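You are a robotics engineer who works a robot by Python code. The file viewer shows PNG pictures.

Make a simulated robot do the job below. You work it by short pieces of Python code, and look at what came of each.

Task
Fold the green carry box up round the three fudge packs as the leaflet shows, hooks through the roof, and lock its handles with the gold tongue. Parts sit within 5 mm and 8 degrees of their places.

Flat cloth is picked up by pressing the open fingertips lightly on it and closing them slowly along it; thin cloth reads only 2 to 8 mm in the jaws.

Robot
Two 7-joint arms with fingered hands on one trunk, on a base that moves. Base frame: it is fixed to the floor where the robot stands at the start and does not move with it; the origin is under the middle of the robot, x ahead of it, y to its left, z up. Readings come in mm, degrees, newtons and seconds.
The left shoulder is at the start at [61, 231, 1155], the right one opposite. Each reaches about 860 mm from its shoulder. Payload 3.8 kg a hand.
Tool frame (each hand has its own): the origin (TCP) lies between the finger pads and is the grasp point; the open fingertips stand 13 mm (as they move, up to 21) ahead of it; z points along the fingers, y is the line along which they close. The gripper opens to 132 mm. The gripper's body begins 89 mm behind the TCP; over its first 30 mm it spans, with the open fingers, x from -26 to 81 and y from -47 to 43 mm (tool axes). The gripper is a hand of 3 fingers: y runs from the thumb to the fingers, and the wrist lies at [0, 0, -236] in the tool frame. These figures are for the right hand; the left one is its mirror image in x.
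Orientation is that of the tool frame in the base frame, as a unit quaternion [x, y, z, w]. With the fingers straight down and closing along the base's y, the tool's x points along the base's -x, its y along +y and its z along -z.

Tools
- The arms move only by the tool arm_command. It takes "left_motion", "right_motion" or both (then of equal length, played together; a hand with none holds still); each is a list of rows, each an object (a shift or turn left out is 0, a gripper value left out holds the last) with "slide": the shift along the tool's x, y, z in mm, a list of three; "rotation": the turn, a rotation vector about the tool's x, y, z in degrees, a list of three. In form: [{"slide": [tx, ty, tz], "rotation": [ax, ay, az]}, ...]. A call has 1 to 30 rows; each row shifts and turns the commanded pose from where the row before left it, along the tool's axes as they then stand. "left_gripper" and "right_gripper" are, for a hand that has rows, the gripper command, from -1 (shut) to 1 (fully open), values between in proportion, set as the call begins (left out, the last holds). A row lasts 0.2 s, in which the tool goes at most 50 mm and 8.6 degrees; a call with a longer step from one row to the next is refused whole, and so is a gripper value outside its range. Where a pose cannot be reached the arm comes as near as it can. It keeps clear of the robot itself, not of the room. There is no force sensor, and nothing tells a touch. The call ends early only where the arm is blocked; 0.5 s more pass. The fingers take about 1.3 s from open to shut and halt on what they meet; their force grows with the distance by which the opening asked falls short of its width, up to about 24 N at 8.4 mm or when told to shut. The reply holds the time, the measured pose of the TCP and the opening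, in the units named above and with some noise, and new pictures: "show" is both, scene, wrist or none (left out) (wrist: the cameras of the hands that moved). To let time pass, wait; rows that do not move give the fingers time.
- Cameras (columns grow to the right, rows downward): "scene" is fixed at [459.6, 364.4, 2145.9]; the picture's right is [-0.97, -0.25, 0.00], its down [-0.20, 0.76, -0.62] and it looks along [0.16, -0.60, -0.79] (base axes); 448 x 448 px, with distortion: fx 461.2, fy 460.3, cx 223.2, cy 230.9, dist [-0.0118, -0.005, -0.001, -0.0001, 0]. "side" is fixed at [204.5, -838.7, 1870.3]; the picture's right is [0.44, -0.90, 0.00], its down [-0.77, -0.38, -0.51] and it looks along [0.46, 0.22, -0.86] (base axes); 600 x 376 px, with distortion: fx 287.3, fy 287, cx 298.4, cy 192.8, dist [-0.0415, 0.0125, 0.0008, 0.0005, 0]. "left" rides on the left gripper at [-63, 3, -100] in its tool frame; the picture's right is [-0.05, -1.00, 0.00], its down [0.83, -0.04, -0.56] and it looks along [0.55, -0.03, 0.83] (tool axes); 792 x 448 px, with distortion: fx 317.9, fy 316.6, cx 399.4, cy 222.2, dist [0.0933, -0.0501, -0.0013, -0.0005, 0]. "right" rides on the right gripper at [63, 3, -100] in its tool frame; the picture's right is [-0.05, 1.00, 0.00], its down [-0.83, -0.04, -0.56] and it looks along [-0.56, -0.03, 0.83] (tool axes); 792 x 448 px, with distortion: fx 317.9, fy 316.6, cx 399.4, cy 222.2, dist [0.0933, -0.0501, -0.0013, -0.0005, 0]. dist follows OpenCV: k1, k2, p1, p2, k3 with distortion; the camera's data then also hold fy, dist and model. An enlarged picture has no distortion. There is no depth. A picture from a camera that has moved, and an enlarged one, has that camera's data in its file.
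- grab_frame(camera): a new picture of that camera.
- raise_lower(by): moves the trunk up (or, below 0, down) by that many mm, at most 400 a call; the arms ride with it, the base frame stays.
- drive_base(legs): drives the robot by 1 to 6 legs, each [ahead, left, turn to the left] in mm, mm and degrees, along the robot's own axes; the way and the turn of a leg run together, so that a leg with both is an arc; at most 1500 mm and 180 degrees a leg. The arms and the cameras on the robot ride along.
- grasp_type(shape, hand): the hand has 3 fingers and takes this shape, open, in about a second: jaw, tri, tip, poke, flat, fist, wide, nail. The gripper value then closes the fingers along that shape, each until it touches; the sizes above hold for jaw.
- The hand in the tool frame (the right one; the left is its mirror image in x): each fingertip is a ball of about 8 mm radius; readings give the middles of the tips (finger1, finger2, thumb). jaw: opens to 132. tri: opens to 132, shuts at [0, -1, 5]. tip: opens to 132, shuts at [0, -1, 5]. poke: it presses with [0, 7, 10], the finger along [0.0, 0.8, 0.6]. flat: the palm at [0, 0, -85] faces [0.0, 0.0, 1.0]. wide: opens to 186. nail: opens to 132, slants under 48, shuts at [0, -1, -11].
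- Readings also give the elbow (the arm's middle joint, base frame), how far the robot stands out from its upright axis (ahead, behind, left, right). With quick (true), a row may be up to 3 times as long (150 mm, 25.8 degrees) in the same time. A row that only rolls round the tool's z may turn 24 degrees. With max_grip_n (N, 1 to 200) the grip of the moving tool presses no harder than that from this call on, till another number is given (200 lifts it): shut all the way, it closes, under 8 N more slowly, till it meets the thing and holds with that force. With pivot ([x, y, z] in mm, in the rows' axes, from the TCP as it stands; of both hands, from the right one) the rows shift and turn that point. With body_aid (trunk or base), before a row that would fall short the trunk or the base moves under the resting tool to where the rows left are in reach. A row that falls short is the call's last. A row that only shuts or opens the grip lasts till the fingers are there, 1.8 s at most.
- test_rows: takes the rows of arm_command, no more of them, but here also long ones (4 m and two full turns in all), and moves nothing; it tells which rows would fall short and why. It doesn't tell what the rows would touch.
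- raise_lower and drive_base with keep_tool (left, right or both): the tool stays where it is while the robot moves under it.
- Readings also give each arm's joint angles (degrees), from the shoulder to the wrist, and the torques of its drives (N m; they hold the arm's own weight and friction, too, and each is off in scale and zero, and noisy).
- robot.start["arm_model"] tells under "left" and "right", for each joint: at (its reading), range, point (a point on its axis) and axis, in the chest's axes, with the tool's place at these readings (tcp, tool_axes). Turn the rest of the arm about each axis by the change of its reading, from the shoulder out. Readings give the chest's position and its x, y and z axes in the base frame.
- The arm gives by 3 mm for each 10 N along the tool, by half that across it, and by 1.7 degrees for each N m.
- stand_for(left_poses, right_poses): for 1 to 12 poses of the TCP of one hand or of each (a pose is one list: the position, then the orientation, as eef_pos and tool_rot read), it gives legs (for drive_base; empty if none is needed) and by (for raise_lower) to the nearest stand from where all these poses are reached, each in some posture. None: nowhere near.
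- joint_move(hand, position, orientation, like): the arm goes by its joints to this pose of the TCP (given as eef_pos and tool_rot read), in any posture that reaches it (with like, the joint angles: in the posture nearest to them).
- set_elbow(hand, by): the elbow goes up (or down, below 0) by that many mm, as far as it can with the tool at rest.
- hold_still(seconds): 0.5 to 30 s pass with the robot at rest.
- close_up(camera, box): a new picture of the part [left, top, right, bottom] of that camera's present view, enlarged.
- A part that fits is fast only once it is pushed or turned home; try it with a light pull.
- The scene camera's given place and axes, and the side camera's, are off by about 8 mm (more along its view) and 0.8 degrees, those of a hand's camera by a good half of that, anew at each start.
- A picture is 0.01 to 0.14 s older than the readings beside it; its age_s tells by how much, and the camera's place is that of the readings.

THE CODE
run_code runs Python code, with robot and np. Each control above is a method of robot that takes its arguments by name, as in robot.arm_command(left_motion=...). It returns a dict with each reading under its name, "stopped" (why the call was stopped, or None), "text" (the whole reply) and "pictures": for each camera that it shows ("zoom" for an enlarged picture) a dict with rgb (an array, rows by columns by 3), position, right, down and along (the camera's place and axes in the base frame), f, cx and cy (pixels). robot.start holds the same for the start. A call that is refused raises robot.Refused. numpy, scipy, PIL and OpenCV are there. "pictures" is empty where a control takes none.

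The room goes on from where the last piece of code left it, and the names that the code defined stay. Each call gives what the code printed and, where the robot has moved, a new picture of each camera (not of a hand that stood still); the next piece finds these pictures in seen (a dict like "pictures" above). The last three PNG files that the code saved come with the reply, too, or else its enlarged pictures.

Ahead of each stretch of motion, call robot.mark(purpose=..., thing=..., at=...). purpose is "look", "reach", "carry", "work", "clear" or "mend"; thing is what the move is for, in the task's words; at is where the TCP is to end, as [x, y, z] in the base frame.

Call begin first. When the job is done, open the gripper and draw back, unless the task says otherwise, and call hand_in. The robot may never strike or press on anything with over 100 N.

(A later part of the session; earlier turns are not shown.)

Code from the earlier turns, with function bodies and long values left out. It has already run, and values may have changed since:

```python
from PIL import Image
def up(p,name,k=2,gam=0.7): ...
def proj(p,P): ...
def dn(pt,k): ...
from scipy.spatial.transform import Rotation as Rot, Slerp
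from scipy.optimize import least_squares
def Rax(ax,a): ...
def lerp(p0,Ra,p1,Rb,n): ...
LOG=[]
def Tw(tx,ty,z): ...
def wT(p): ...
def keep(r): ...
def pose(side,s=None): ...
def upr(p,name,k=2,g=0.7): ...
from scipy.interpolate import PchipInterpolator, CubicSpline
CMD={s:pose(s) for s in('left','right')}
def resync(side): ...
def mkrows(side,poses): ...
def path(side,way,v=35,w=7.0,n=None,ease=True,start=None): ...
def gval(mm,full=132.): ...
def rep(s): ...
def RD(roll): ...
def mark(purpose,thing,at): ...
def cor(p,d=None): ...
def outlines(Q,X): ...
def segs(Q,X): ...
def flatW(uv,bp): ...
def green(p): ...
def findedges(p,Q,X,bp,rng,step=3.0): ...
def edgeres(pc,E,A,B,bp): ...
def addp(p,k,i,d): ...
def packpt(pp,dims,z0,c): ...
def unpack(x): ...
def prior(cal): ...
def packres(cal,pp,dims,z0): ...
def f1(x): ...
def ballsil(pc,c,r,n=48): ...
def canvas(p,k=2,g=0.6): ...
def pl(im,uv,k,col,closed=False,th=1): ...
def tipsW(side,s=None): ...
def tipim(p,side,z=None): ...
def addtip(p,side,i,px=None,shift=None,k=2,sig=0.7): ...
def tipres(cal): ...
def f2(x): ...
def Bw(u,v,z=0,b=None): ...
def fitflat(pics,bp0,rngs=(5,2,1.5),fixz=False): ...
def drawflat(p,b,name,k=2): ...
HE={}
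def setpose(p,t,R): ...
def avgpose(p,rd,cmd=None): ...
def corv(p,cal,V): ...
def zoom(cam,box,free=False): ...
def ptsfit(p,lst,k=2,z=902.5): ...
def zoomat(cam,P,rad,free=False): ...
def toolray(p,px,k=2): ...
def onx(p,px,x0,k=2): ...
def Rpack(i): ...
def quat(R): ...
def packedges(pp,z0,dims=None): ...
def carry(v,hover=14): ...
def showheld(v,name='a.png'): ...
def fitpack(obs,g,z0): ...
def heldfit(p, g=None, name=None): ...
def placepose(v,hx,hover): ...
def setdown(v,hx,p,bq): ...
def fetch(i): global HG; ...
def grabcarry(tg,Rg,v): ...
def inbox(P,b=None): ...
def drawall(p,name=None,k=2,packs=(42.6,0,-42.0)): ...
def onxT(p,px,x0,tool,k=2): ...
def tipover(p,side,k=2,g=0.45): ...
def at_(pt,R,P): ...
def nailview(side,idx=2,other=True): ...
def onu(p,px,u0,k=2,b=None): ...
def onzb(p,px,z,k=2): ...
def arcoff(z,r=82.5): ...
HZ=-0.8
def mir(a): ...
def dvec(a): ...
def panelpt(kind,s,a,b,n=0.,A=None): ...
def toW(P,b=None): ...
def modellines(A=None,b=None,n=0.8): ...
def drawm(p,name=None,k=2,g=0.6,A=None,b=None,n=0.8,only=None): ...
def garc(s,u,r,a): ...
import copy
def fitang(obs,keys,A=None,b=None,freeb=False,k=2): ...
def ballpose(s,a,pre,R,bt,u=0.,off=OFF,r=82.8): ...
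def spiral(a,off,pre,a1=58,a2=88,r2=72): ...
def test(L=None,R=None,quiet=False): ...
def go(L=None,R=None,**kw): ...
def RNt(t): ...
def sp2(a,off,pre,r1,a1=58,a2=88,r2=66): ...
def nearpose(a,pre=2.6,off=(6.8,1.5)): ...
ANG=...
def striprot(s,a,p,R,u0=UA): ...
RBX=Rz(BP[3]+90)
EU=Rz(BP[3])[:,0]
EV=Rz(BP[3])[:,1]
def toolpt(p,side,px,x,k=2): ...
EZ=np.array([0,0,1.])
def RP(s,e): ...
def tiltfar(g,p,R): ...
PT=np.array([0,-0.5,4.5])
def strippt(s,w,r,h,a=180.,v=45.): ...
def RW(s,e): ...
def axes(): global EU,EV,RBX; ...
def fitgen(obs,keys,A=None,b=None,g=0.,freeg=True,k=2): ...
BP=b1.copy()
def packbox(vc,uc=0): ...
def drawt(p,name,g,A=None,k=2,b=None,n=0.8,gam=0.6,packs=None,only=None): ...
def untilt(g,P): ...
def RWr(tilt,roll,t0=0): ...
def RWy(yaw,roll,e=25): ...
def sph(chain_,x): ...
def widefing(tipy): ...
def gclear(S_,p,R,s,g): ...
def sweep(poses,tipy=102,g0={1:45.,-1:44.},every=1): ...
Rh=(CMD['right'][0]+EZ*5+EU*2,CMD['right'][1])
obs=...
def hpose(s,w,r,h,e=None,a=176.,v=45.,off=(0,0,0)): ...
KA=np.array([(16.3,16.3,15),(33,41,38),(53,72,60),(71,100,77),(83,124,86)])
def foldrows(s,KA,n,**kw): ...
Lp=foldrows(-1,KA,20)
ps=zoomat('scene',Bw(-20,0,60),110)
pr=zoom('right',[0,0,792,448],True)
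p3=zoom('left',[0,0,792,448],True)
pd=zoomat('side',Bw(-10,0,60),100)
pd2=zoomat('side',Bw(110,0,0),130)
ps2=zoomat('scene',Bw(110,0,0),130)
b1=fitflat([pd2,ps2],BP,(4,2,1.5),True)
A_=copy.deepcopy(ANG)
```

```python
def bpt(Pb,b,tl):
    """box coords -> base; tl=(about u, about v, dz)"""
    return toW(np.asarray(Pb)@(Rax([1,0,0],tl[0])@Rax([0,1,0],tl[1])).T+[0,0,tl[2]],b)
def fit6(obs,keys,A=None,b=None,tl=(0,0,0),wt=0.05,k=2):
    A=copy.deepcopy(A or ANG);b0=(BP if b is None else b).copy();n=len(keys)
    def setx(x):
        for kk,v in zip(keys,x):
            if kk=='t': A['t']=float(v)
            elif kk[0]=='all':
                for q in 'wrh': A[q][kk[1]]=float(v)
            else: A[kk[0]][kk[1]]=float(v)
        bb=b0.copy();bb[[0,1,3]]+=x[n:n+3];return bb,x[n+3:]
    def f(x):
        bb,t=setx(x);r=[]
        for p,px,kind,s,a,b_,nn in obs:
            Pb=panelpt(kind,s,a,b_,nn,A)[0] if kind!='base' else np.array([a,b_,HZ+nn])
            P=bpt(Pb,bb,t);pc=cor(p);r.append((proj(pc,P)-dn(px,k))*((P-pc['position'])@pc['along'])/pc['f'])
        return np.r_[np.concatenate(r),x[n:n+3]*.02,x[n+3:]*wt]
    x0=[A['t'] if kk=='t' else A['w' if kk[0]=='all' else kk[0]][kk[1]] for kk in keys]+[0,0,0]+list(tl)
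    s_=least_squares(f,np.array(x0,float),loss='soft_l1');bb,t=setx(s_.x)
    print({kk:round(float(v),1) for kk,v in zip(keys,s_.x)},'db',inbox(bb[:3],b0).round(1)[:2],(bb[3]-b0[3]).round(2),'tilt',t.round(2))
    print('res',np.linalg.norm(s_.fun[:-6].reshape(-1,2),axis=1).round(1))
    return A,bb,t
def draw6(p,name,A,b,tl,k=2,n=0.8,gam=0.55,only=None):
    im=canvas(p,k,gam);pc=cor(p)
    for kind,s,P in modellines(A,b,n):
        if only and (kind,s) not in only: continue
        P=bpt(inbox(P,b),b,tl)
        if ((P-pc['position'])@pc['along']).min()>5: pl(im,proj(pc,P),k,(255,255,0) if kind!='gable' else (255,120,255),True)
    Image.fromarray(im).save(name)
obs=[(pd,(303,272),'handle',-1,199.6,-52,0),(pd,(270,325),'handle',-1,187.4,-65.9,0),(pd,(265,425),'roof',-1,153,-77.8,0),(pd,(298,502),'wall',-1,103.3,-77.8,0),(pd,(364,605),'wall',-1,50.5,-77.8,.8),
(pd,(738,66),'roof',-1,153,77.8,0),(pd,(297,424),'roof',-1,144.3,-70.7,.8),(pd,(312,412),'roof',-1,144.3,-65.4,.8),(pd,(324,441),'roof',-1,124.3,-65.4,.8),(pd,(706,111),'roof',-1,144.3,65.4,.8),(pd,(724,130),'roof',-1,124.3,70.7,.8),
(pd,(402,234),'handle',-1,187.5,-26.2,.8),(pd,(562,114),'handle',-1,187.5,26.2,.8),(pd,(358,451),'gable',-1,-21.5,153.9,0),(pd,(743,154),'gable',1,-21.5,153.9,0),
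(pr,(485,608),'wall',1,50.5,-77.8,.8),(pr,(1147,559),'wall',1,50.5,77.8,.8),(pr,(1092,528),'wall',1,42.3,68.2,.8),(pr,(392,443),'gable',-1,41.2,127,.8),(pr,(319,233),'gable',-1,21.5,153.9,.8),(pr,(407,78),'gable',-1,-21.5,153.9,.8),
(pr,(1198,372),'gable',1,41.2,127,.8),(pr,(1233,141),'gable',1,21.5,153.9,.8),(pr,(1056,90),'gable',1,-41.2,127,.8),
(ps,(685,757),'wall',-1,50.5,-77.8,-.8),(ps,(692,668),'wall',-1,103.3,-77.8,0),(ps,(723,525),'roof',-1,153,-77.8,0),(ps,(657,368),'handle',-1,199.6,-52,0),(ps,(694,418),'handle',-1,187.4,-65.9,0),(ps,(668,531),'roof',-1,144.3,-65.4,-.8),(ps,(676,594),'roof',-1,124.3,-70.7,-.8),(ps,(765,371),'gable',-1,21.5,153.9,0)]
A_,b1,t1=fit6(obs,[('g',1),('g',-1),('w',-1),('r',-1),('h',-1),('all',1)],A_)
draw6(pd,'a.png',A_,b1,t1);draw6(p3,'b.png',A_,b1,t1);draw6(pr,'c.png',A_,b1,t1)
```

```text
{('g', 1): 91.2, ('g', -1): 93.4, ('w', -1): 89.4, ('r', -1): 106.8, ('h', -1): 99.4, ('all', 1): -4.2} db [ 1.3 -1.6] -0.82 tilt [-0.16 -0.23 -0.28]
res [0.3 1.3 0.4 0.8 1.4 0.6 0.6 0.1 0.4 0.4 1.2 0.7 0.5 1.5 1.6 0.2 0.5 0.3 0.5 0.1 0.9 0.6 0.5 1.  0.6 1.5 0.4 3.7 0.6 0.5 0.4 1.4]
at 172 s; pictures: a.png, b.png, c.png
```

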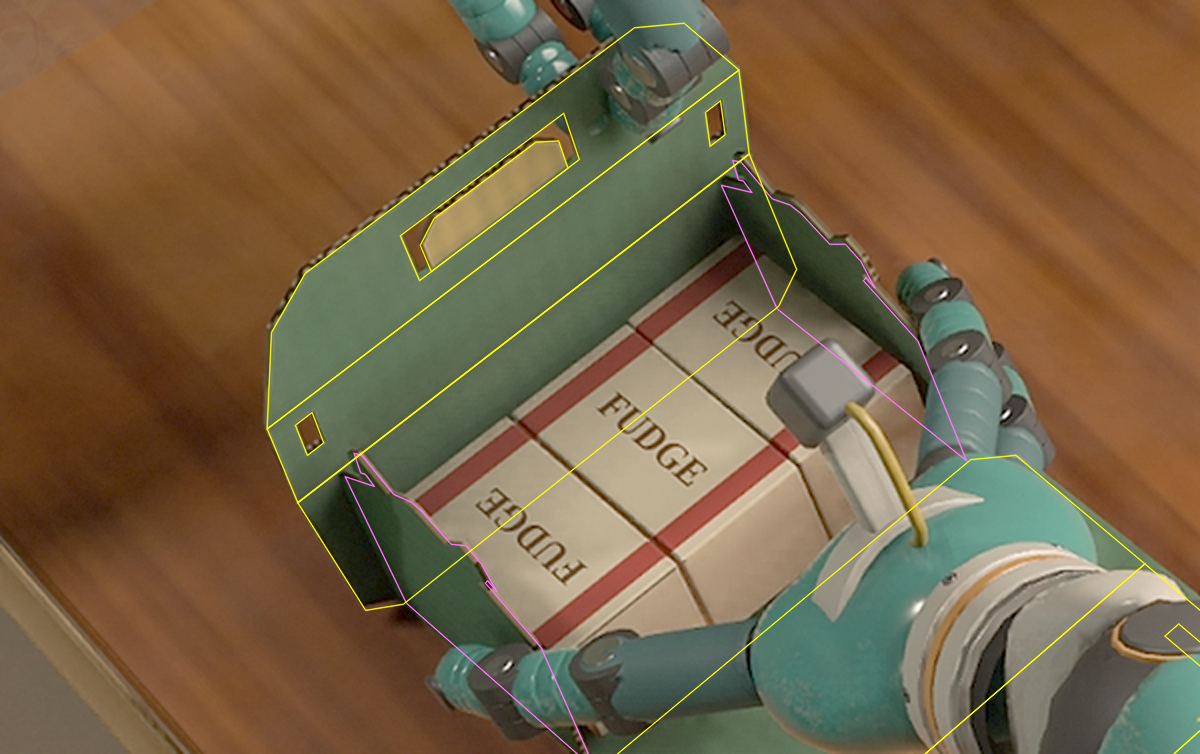

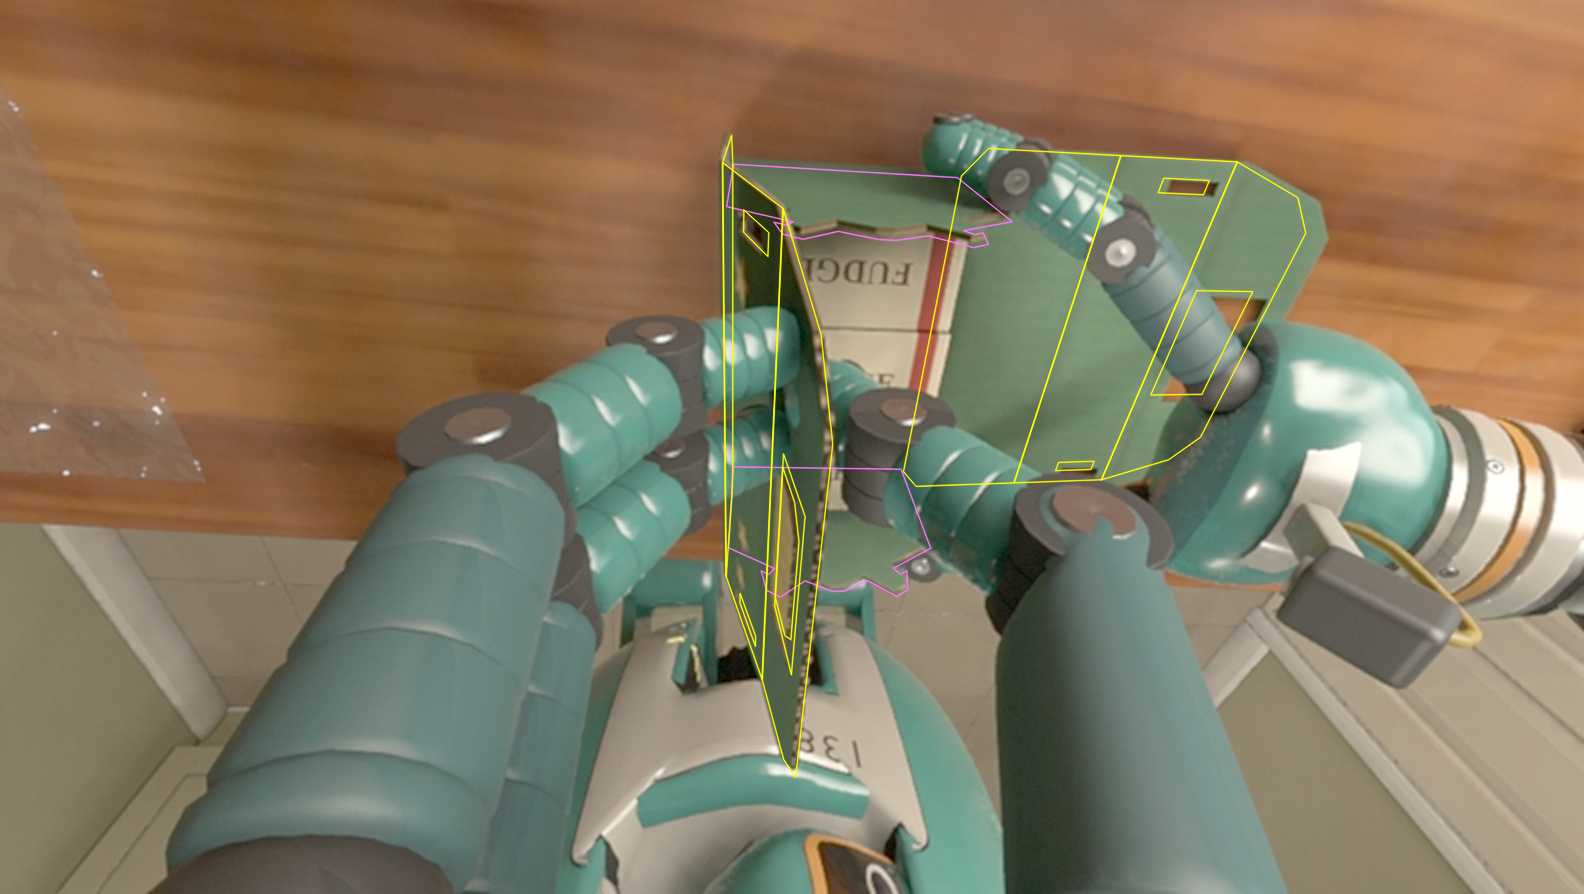

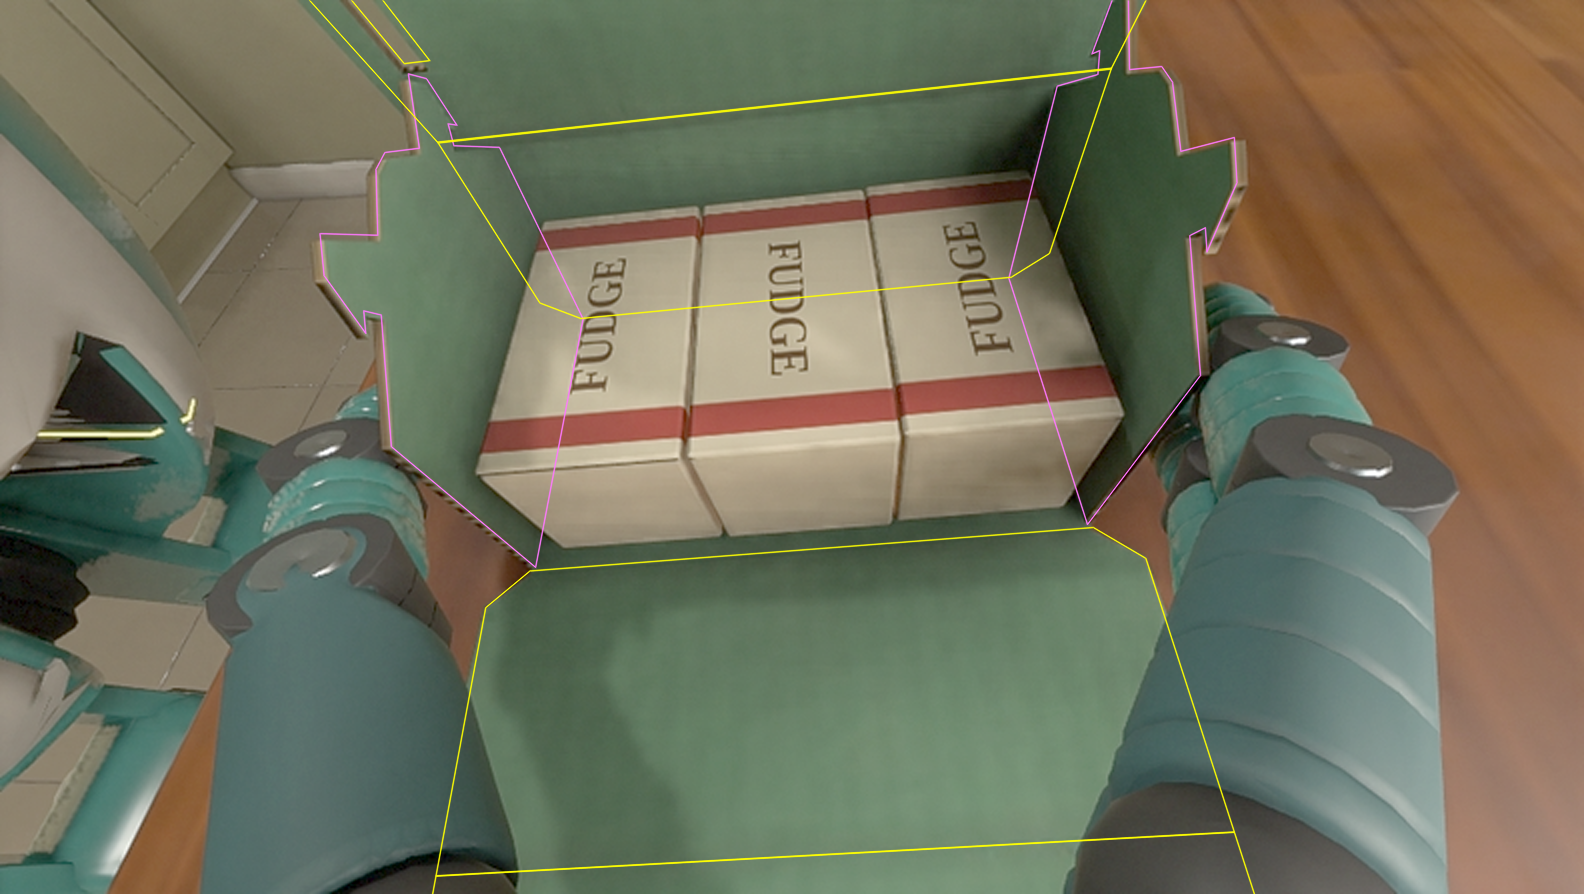

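```python
print(HE)
rep('right')
for cam in('left','right'):
    r=robot.grab_frame(camera=cam);p=r['pictures'][cam]
    print(cam,[k for k in r.keys()][:12]);
    M=np.array([p['right'],p['down'],p['along']]).T
    P,R=CMD[cam];print('cam minus commanded',RBX.T@(np.array(p['position'])-P-R@HE[cam][0]))
for l in LOG[-8:]: print(l['time_s'],l['chest position'],l['left_joint torques'],inbox(l['left_eef_pos']).round(1),inbox(l['right_eef_pos']).round(1))
```

```text
{'left': (array([ -63.1,    2.6, -100.2]), array([[-0.05,  0.83,  0.55],
       [-1.  , -0.04, -0.03],
       [ 0.  , -0.56,  0.83]])), 'right': (array([  63.1,    2.6, -100.2]), array([[-0.05, -0.83, -0.55],
       [ 1.  , -0.04, -0.03],
       [-0.  , -0.56,  0.83]]))}
right t 172.4 T [131.9  32.1 941.1] err [ 1.5 -1.1 -0.4] roterr [-0.1  0.1  0.1] w 144.7 tips [[11.7, 80.0, 1.1], [-12.0, 80.4, 0.4], [-0.3, -80.5, 0.0]]
   q [110.4, 78.7, -111.8, 121.2, 8.9, 23.8, 157.4] tau [12.26, 2.99, 5.41, 0.35, 0.26, 0.41, 0.0] chest [253.2, -107.2, 1129.0]
left ['stopped', 'text', 'taken', 'pictures']
cam minus commanded [-1.28 -0.66  4.28]
right ['stopped', 'text', 'taken', 'pictures']
cam minus commanded [ 2.   -1.05 -0.96]
150.2 [253.7, -106.4, 1129.0] [9.55, 8.25, 5.42, 0.12, 0.87, 0.53, 0.01] [-175.2   33.1   63.8] [ 0.7 69.2 98.3]
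152.1 [253.8, -106.2, 1129.0] [9.73, 7.63, 5.23, 0.45, 0.72, 0.89, -0.01] [-176.    45.6   36.7] [ 0.2 86.9 64.5]
159.5 [253.8, -106.2, 1129.1] [10.76, 8.37, 5.37, 0.43, 0.77, 0.83, -0.08] [-175.9   45.6   36.3] [92.2 19.7 29.8]
160.4 [253.7, -106.2, 1129.1] [10.07, 8.02, 5.2, 0.66, 0.78, 0.8, -0.03] [-176.    45.6   36.3] [92.7 19.6 29.8]
165.0 [255.1, -106.6, 1124.7] [9.77, 7.03, 5.12, 0.21, 0.84, 0.89, -0.1] [-176.    45.7   36.5] [26.   0.2 34.2]
165.9 [255.2, -106.6, 1124.8] [9.88, 8.23, 4.99, 0.14, 0.79, 0.75, 0.01] [-175.8   45.5   36.2] [26.1  0.8 34.3]
167.9 [255.2, -106.6, 1124.7] [10.17, 8.35, 5.61, 0.35, 0.77, 0.85, -0.01] [-175.9   45.6   36.3] [28.   1.7 38.4]
172.4 [253.2, -107.2, 1129.0] [9.33, 3.14, 2.51, -2.68, 0.01, -0.49, 0.02] [-23.6  44.  132.6] [27.7  1.3 38.4]
at 172 s; pictures: none, as the robot has not moved
```

```python
BP=b1.copy();axes();ANG=A_
for k_ in 'wrh': ANG[k_][1]=0.
pin=pose('left')[0]+pose('left')[1]@PT
cre=panelpt('handle',-1,153.,45.)[0];d_,m_=dvec(ANG['h'][-1]);q_=inbox(pin)-cre
aL=153+np.array([-q_[0],q_[2]])@d_;nL=np.array([-q_[0],q_[2]])@m_;vL=inbox(pin)[1];print('pinch a,n,v',aL,nL,vL)
off0=inbox(CMD['left'][0]+CMD['left'][1]@PT)-inbox(strippt(-1,ANG['w'][-1],ANG['r'][-1],ANG['h'][-1],aL,vL));print('off',off0)
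def foldpath(s,K,n,a,v):
    """K rows: w,r,h,e,off u,off v,off z"""
    K=np.array(K,float);d=np.r_[0,np.cumsum(np.abs(np.diff(K[:,:4],axis=0)).max(1)+1e-3)];I=PchipInterpolator(d,K)
    w=np.ones(n)
    if n>4: w[0]=w[-1]=.4;w[1]=w[-2]=.8
    return [hpose(s,*I(x)[:4],a=a,v=v,off=I(x)[4:]) for x in np.minimum(np.cumsum(w)/w.sum()*d[-1],d[-1])]
K=[(ANG['w'][-1],ANG['r'][-1],ANG['h'][-1],86,*off0),(87.5,116,98,81,off0[0],off0[1],-3.6),(86,126,96,76,off0[0],off0[1],-2.8)]
Lp=foldpath(-1,K,8,aL,vL)
print([inbox(p+R@PT).round(1) for p,R in Lp])
go(L=Lp)
for k_,x in zip('wrh',K[-1]): ANG[k_][-1]=float(x)
def views(c=(-15,0,65),rad=95):
    global ps,pd,pr,pl_
    pr=zoom('right',[0,0,792,448]);pl_=zoom('left',[0,0,792,448]);ps=zoomat('scene',Bw(*c),rad);pd=zoomat('side',Bw(*c),rad)
views();draw6(pd,'a.png',ANG,BP,(0,0,0));draw6(pl_,'b.png',ANG,BP,(0,0,0));draw6(pr,'c.png',ANG,BP,(0,0,0))
```

```text
pinch a,n,v 173.70063806071016 0.36053258675269945 45.23735138833887
off [-0.4   0.99 -4.31]
[array([-24.9,  46.2, 123.7]), array([-23.7,  46.2, 123.2]), array([-22.1,  46.2, 122.5]), array([-20.5,  46.2, 121.6]), array([-18.9,  46.2, 120.6]), array([-17.4,  46.2, 119.5]), array([-16.2,  46.2, 118.6]), array([-15.6,  46.2, 118. ])]
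left t 174.3 T [ 171.7   78.3 1028. ] err [ 0.1 -0.4  3. ] roterr [-0.1 -0.3  0.2] w 0.2 tips [[-11.7, 4.6, 3.5], [12.0, 4.5, 4.3], [0.3, -9.0, 4.3]]
   q [148.0, 47.6, -113.9, 100.2, -44.0, 55.7, -28.2] tau [9.24, 3.36, 2.52, -2.61, -0.34, -0.39, -0.03] chest [253.2, -107.3, 1129.0]
at 174 s; pictures: scene, left, side, a.png, b.png, c.png
```

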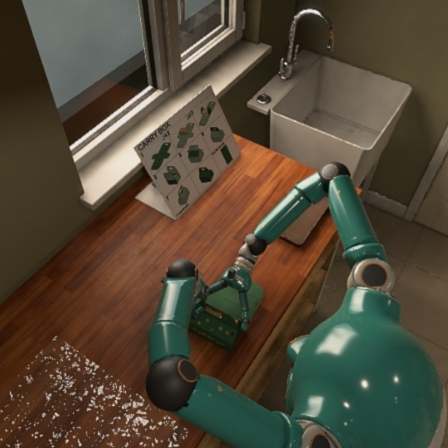

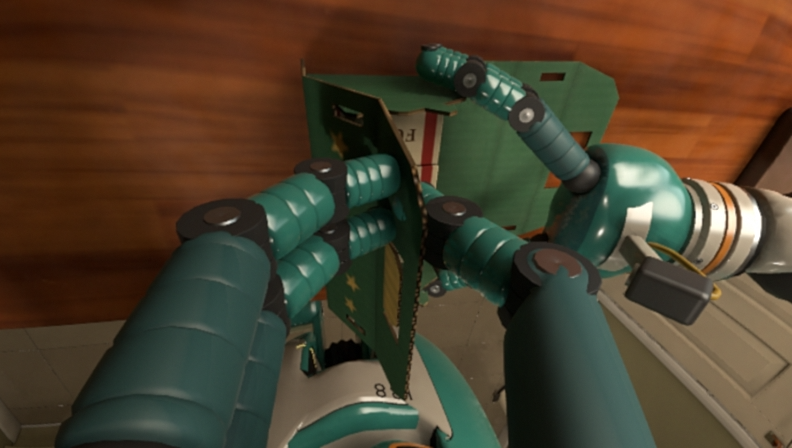

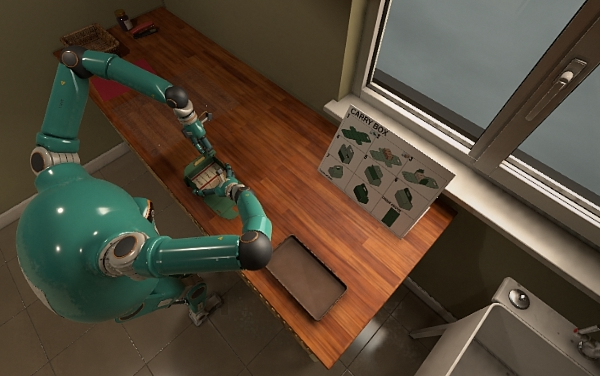

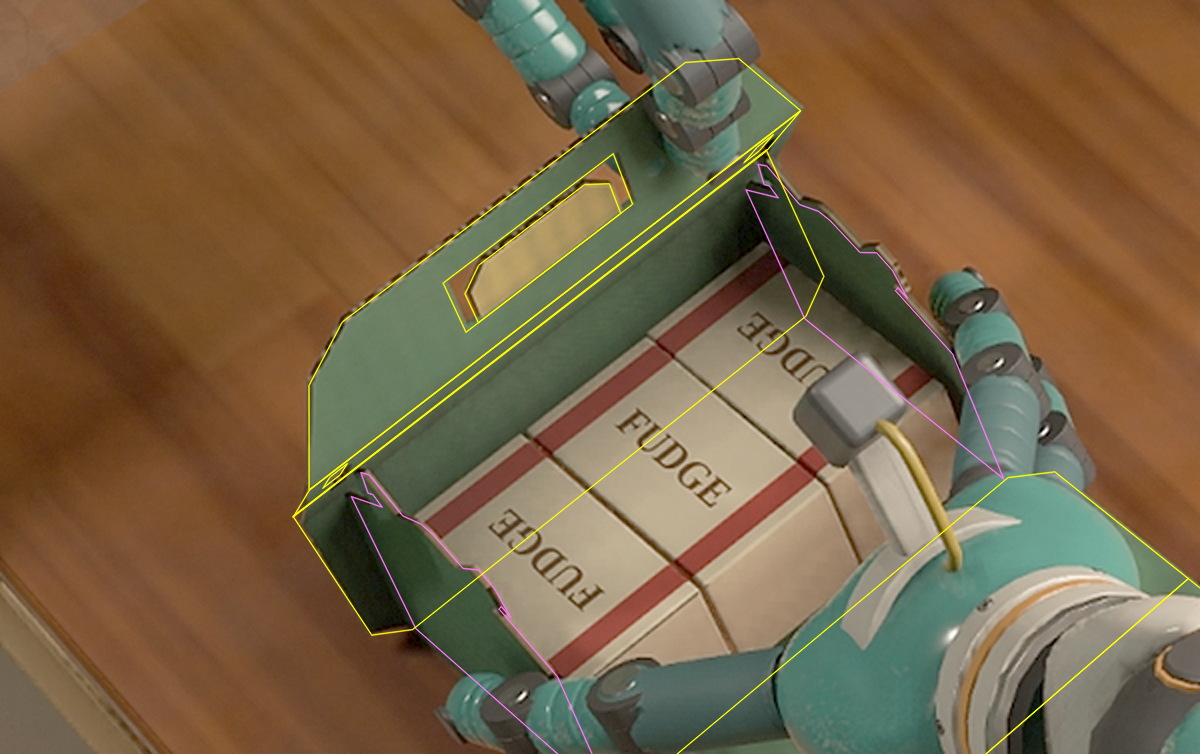

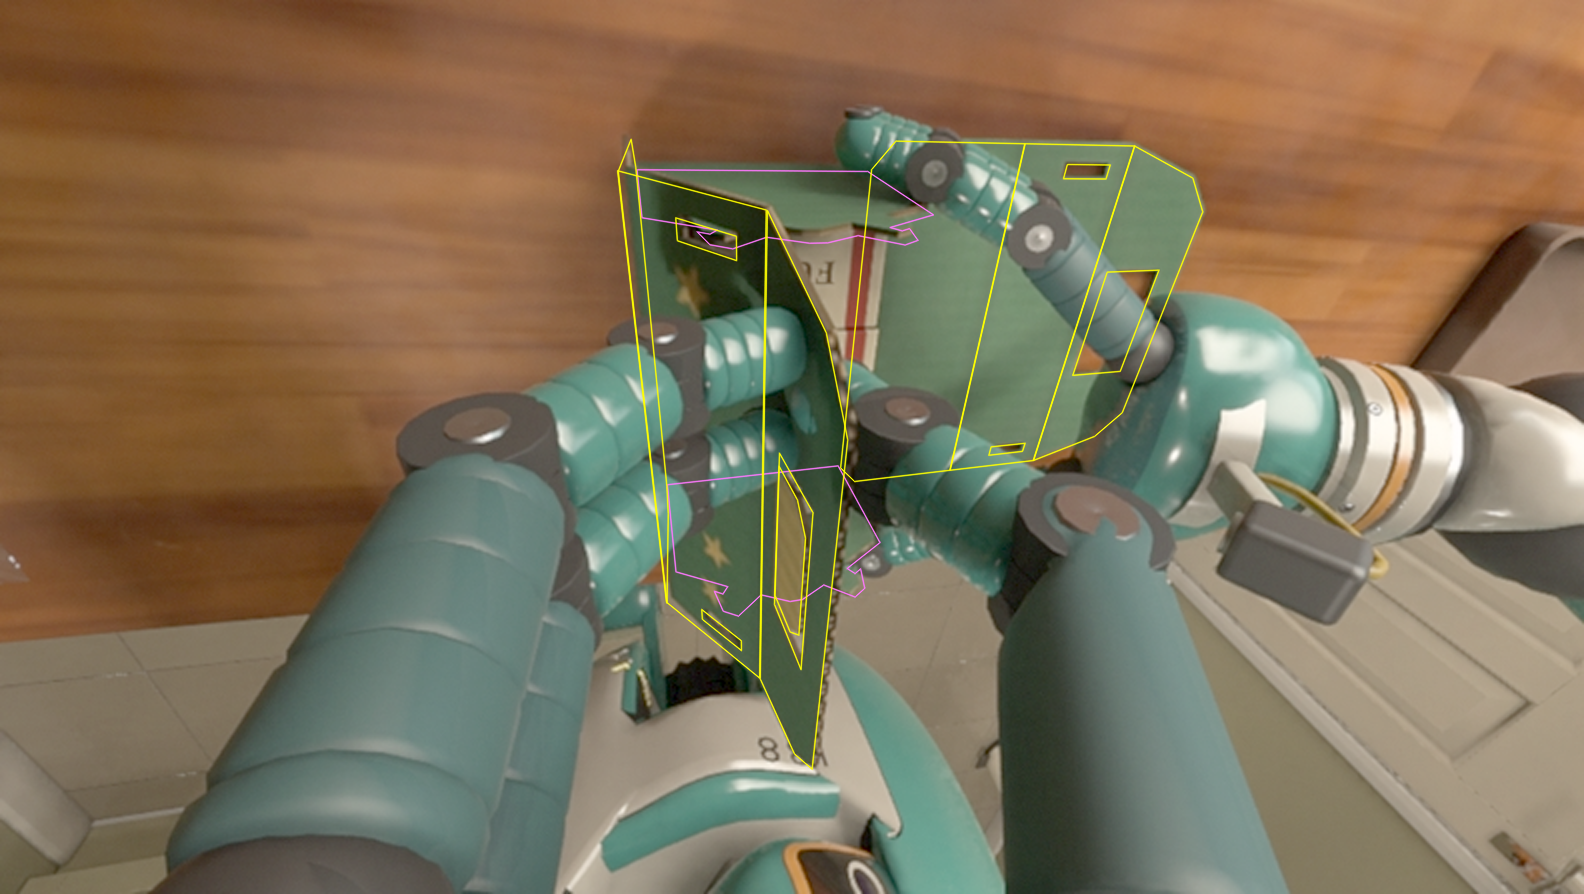

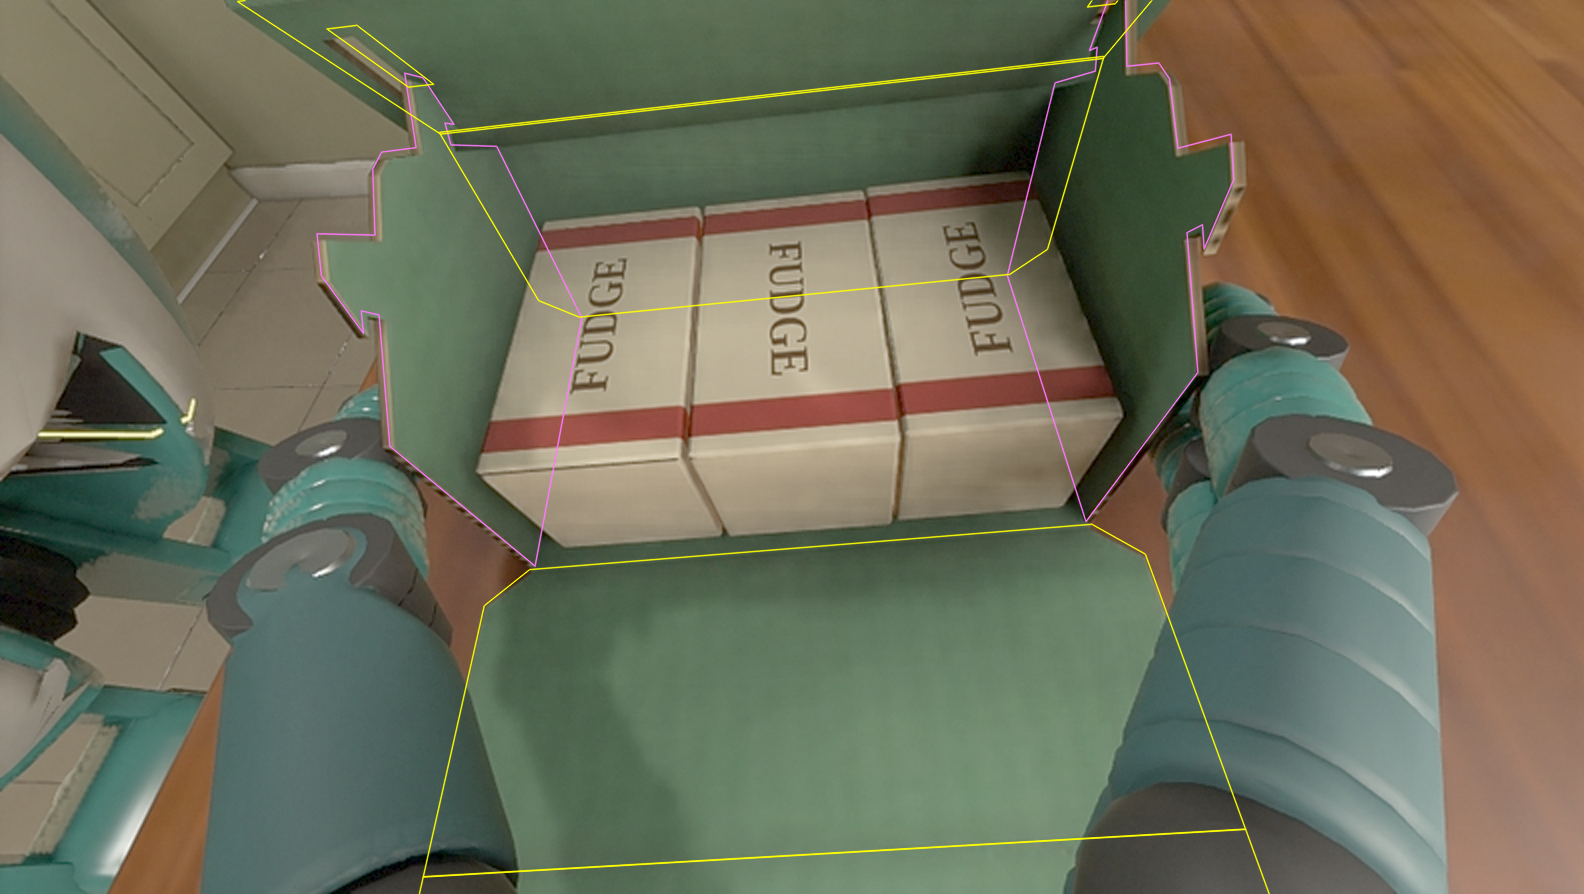

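```python
def montage(pics,name,A=None,b=None,tl=(0,0,0),gam=0.5,draw=True,n=0.8):
    ims=[]
    for p in pics:
        if draw: draw6(p,'t.png',A or ANG,BP if b is None else b,tl,k=1,gam=gam,n=n);ims.append(np.array(Image.open('t.png'))[...,:3])
        else: ims.append(((np.asarray(p['rgb'])/255.)**gam*255).astype(np.uint8))
    H=max(i.shape[0] for i in ims);W=max(i.shape[1] for i in ims);rows=(len(ims)+1)//2
    M=np.zeros((H*rows,W*2,3),np.uint8)
    for j,i in enumerate(ims): M[j//2*H:j//2*H+i.shape[0],j%2*W:j%2*W+i.shape[1]]=i
    Image.fromarray(M).save(name)
def hookviews(s=-1,cams=(('right',-1),('right',1),('left',1),('scene',-1)),rad=22):
    return [zoomat(c,Bw(s*25,g*68,80),rad if c in('left','right') else 30) for c,g in cams]
H_=hookviews();montage(H_,'a.png',draw=False);montage(H_,'b.png')
```

```text
at 174 s; pictures: a.png, t.png, b.png
```

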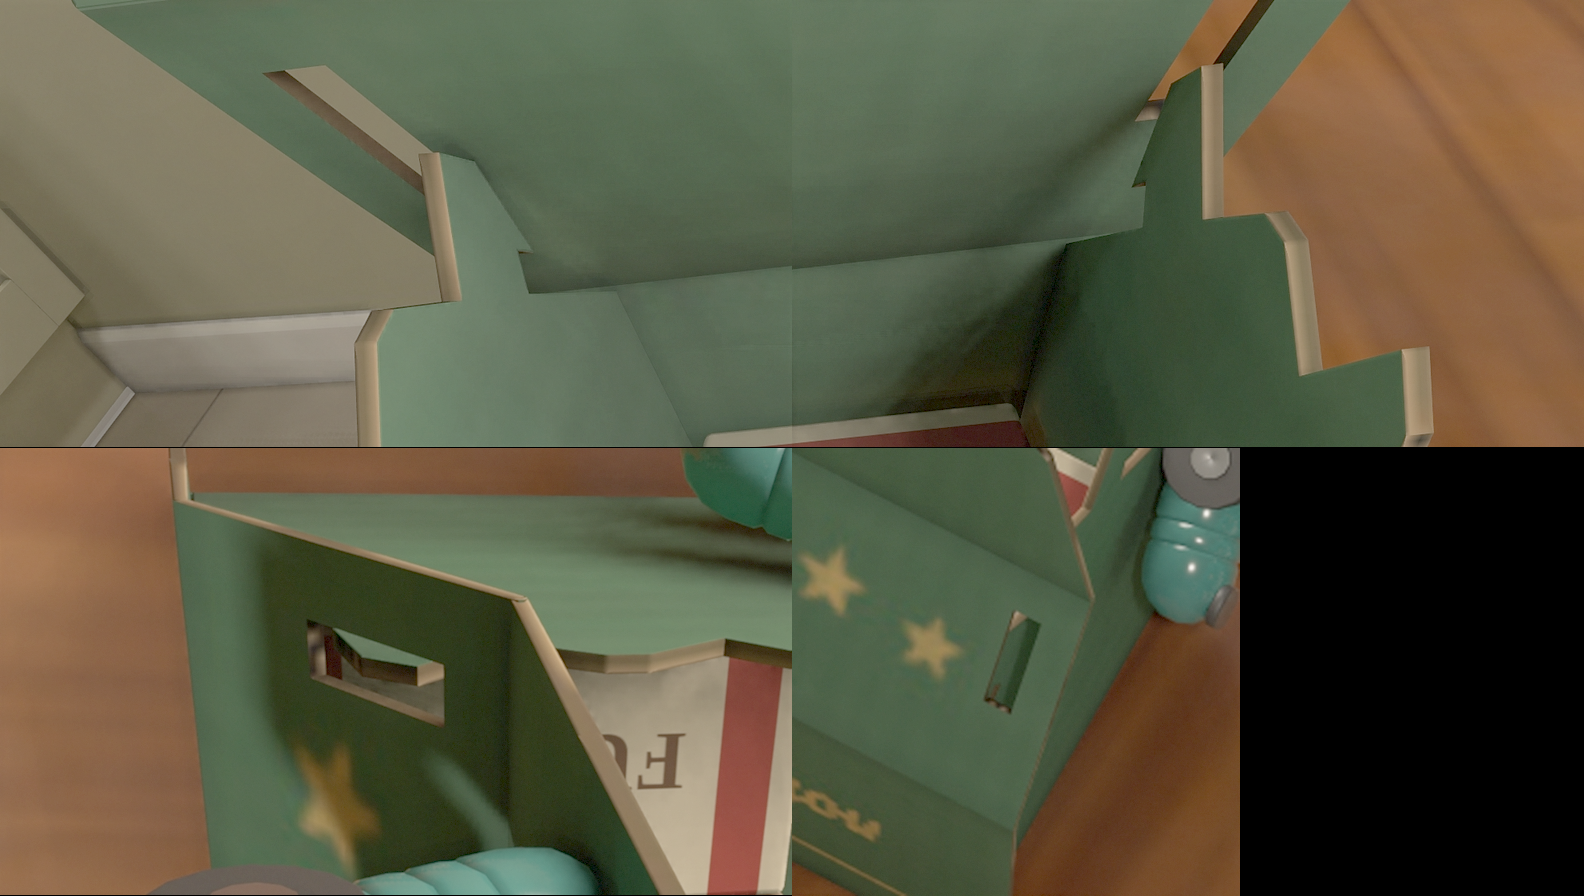

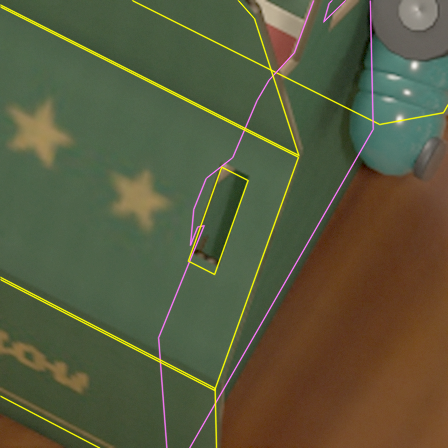

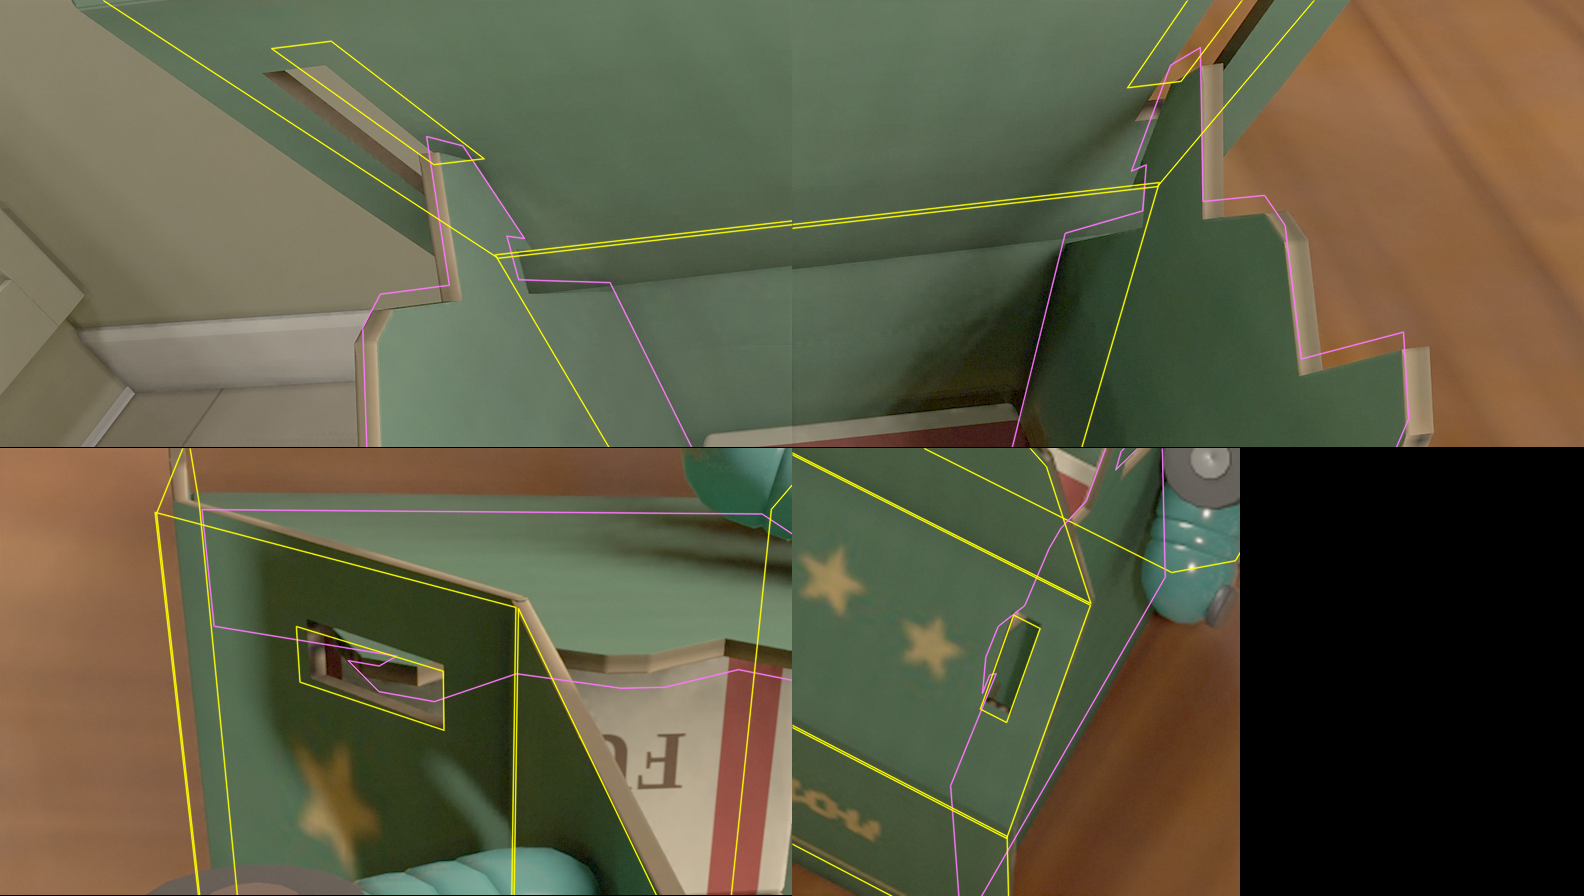

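```python
h0,h1,h2,h3=H_
oR=[(h0,(263,73),'roof',-1,144.3,-70.7,.8),(h0,(324,65),'roof',-1,144.3,-65.4,.8),(h0,(76,7),'roof',-1,153,-77.8,.8),(h0,(439,152),'gable',-1,-21.5,153.9,.8),(h0,(475,161),'gable',-1,-26.4,150.5,.8),(h0,(532,252),'gable',-1,-28.3,140.2,.8),
(h0,(461,300),'gable',-1,-11.9,145.6,.8),(h0,(528,293),'gable',-1,-23.2,138.9,.8),(h0,(617,291),'gable',-1,-41.2,127,.8),(h0,(378,343),'gable',-1,2.3,151,.8),
(h1,(344,121),'roof',-1,124.3,65.4,.8),(h1,(409,66),'gable',1,-21.5,153.9,.8),(h1,(379,85),'gable',1,-26.4,150.5,.8),(h1,(340,186),'gable',1,-28.3,140.2,.8),(h1,(411,219),'gable',1,-11.9,145.6,.8),(h1,(350,228),'gable',1,-23.2,138.9,.8),(h1,(274,243),'gable',1,-41.2,127,.8),(h1,(508,375),'gable',1,11.9,145.6,.8),(h1,(610,350),'gable',1,21.5,153.9,.8)]
def k1(o): return [(p,((x*2+.5),(y*2+.5)),*r) for p,(x,y),*r in o]
oRb=[(pr,(485,608),'wall',1,50.5,-77.8,.8),(pr,(1147,559),'wall',1,50.5,77.8,.8),(pr,(1092,528),'wall',1,42.3,68.2,.8)]
A1,b1,t1=fit6(k1(oR)+oRb,[('g',1),('g',-1),('w',-1),('r',-1)],wt=0.3)
oL=[(h2,(307,171),'roof',-1,124.3,70.7,-.8),(h2,(443,217),'roof',-1,144.3,70.7,-.8),(h2,(443,276),'roof',-1,144.3,65.4,-.8),(h2,(308,230),'roof',-1,124.3,65.4,-.8),(h2,(174,54),'wall',-1,103.3,77.8,-.8),(h2,(515,153),'roof',-1,153,77.8,-.8),
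(h2,(417,219),'gable',1,-21.5,153.9,-.8),(h2,(363,210),'gable',1,-26.4,150.5,-.8),(h2,(608,206),'gable',1,-2.3,151,-.8),(h2,(648,205),'gable',1,2.3,151,-.8),(h2,(725,191),'gable',1,11.9,145.6,-.8)]
oLb=[(pl_,(1134,145),'roof',1,153,77.8,.8),(pl_,(1203,210),'handle',1,199.6,52,.8),(pl_,(1033,460),'roof',1,153,-77.8,.8)]
A2,b2,t2=fit6(k1(oL)+oLb,[('g',1),('w',-1),('r',-1)],wt=0.3)
print(inbox(tipsW('right')).round(1))
```

```text
{('g', 1): 91.1, ('g', -1): 93.5, ('w', -1): 90.2, ('r', -1): 123.9} db [0.7 0.2] -0.03 tilt [-0.07 -0.3  -1.23]
res [0.2 0.2 0.4 0.1 0.1 0.2 0.2 0.1 0.4 0.2 0.6 0.1 0.2 0.1 0.1 0.2 0.5 0.1 0.  0.3 0.5 0.1]
{('g', 1): 90.7, ('w', -1): 90.3, ('r', -1): 122.9} db [-0.7  0.5] 0.02 tilt [-0.17 -0.49 -0.71]
res [0.1 0.1 0.2 0.3 0.2 0.2 0.1 0.2 0.2 0.3 0.1 0.4 0.2 0.1]
[[ 22.4  83.7  46.2]
 [ 33.1  83.1  25. ]
 [ 23.1 -77.5  41.2]]
at 174 s; pictures: none, as the robot has not moved
```

```python
Rh=(CMD['right'][0]-EV*1.1,CMD['right'][1])
Lh=(CMD['left'][0]-EZ*2.3-EU*0.6,CMD['left'][1])
mark('work','left roof down over the hooks',Lh[0])
go(L=path('left',[Lh],n=3),R=path('right',[Rh],n=3),gr=gval(153.5,186))
ANG['g']={1:90.,-1:90.};ANG['w'][-1]=87;ANG['r'][-1]=128
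H_=hookviews();views();montage(H_,'a.png',draw=False);draw6(pl_,'b.png',ANG,BP,(0,0,0));draw6(pr,'c.png',ANG,BP,(0,0,0))
```

```text
left t 176.0 T [ 170.9   76.9 1027.6] err [-0.7 -2.3  4.9] roterr [-0.1 -0.3  0.2] w 1.0 tips [[-11.7, 4.6, 3.5], [12.0, 4.5, 4.3], [0.3, -9.0, 4.3]]
   q [147.8, 47.6, -113.9, 100.3, -44.1, 55.4, -28.2] tau [9.07, 2.84, 1.64, -2.46, -0.47, 0.09, -0.02] chest [253.0, -107.3, 1129.0]
right t 176.0 T [129.   31.9 941.8] err [-0.3 -1.1  0.3] roterr [-0.1  0.  -0.1] w 151.6 tips [[12.5, 84.8, -2.0], [-12.1, 85.2, -1.0], [0.3, -86.1, -1.4]]
   q [110.4, 78.8, -111.7, 121.5, 8.9, 23.7, 157.3] tau [12.31, 3.05, 5.45, 0.41, 0.28, 0.39, 0.02] chest [253.0, -107.3, 1129.0]
at 176 s; pictures: scene, right, side, a.png, b.png, c.png
```

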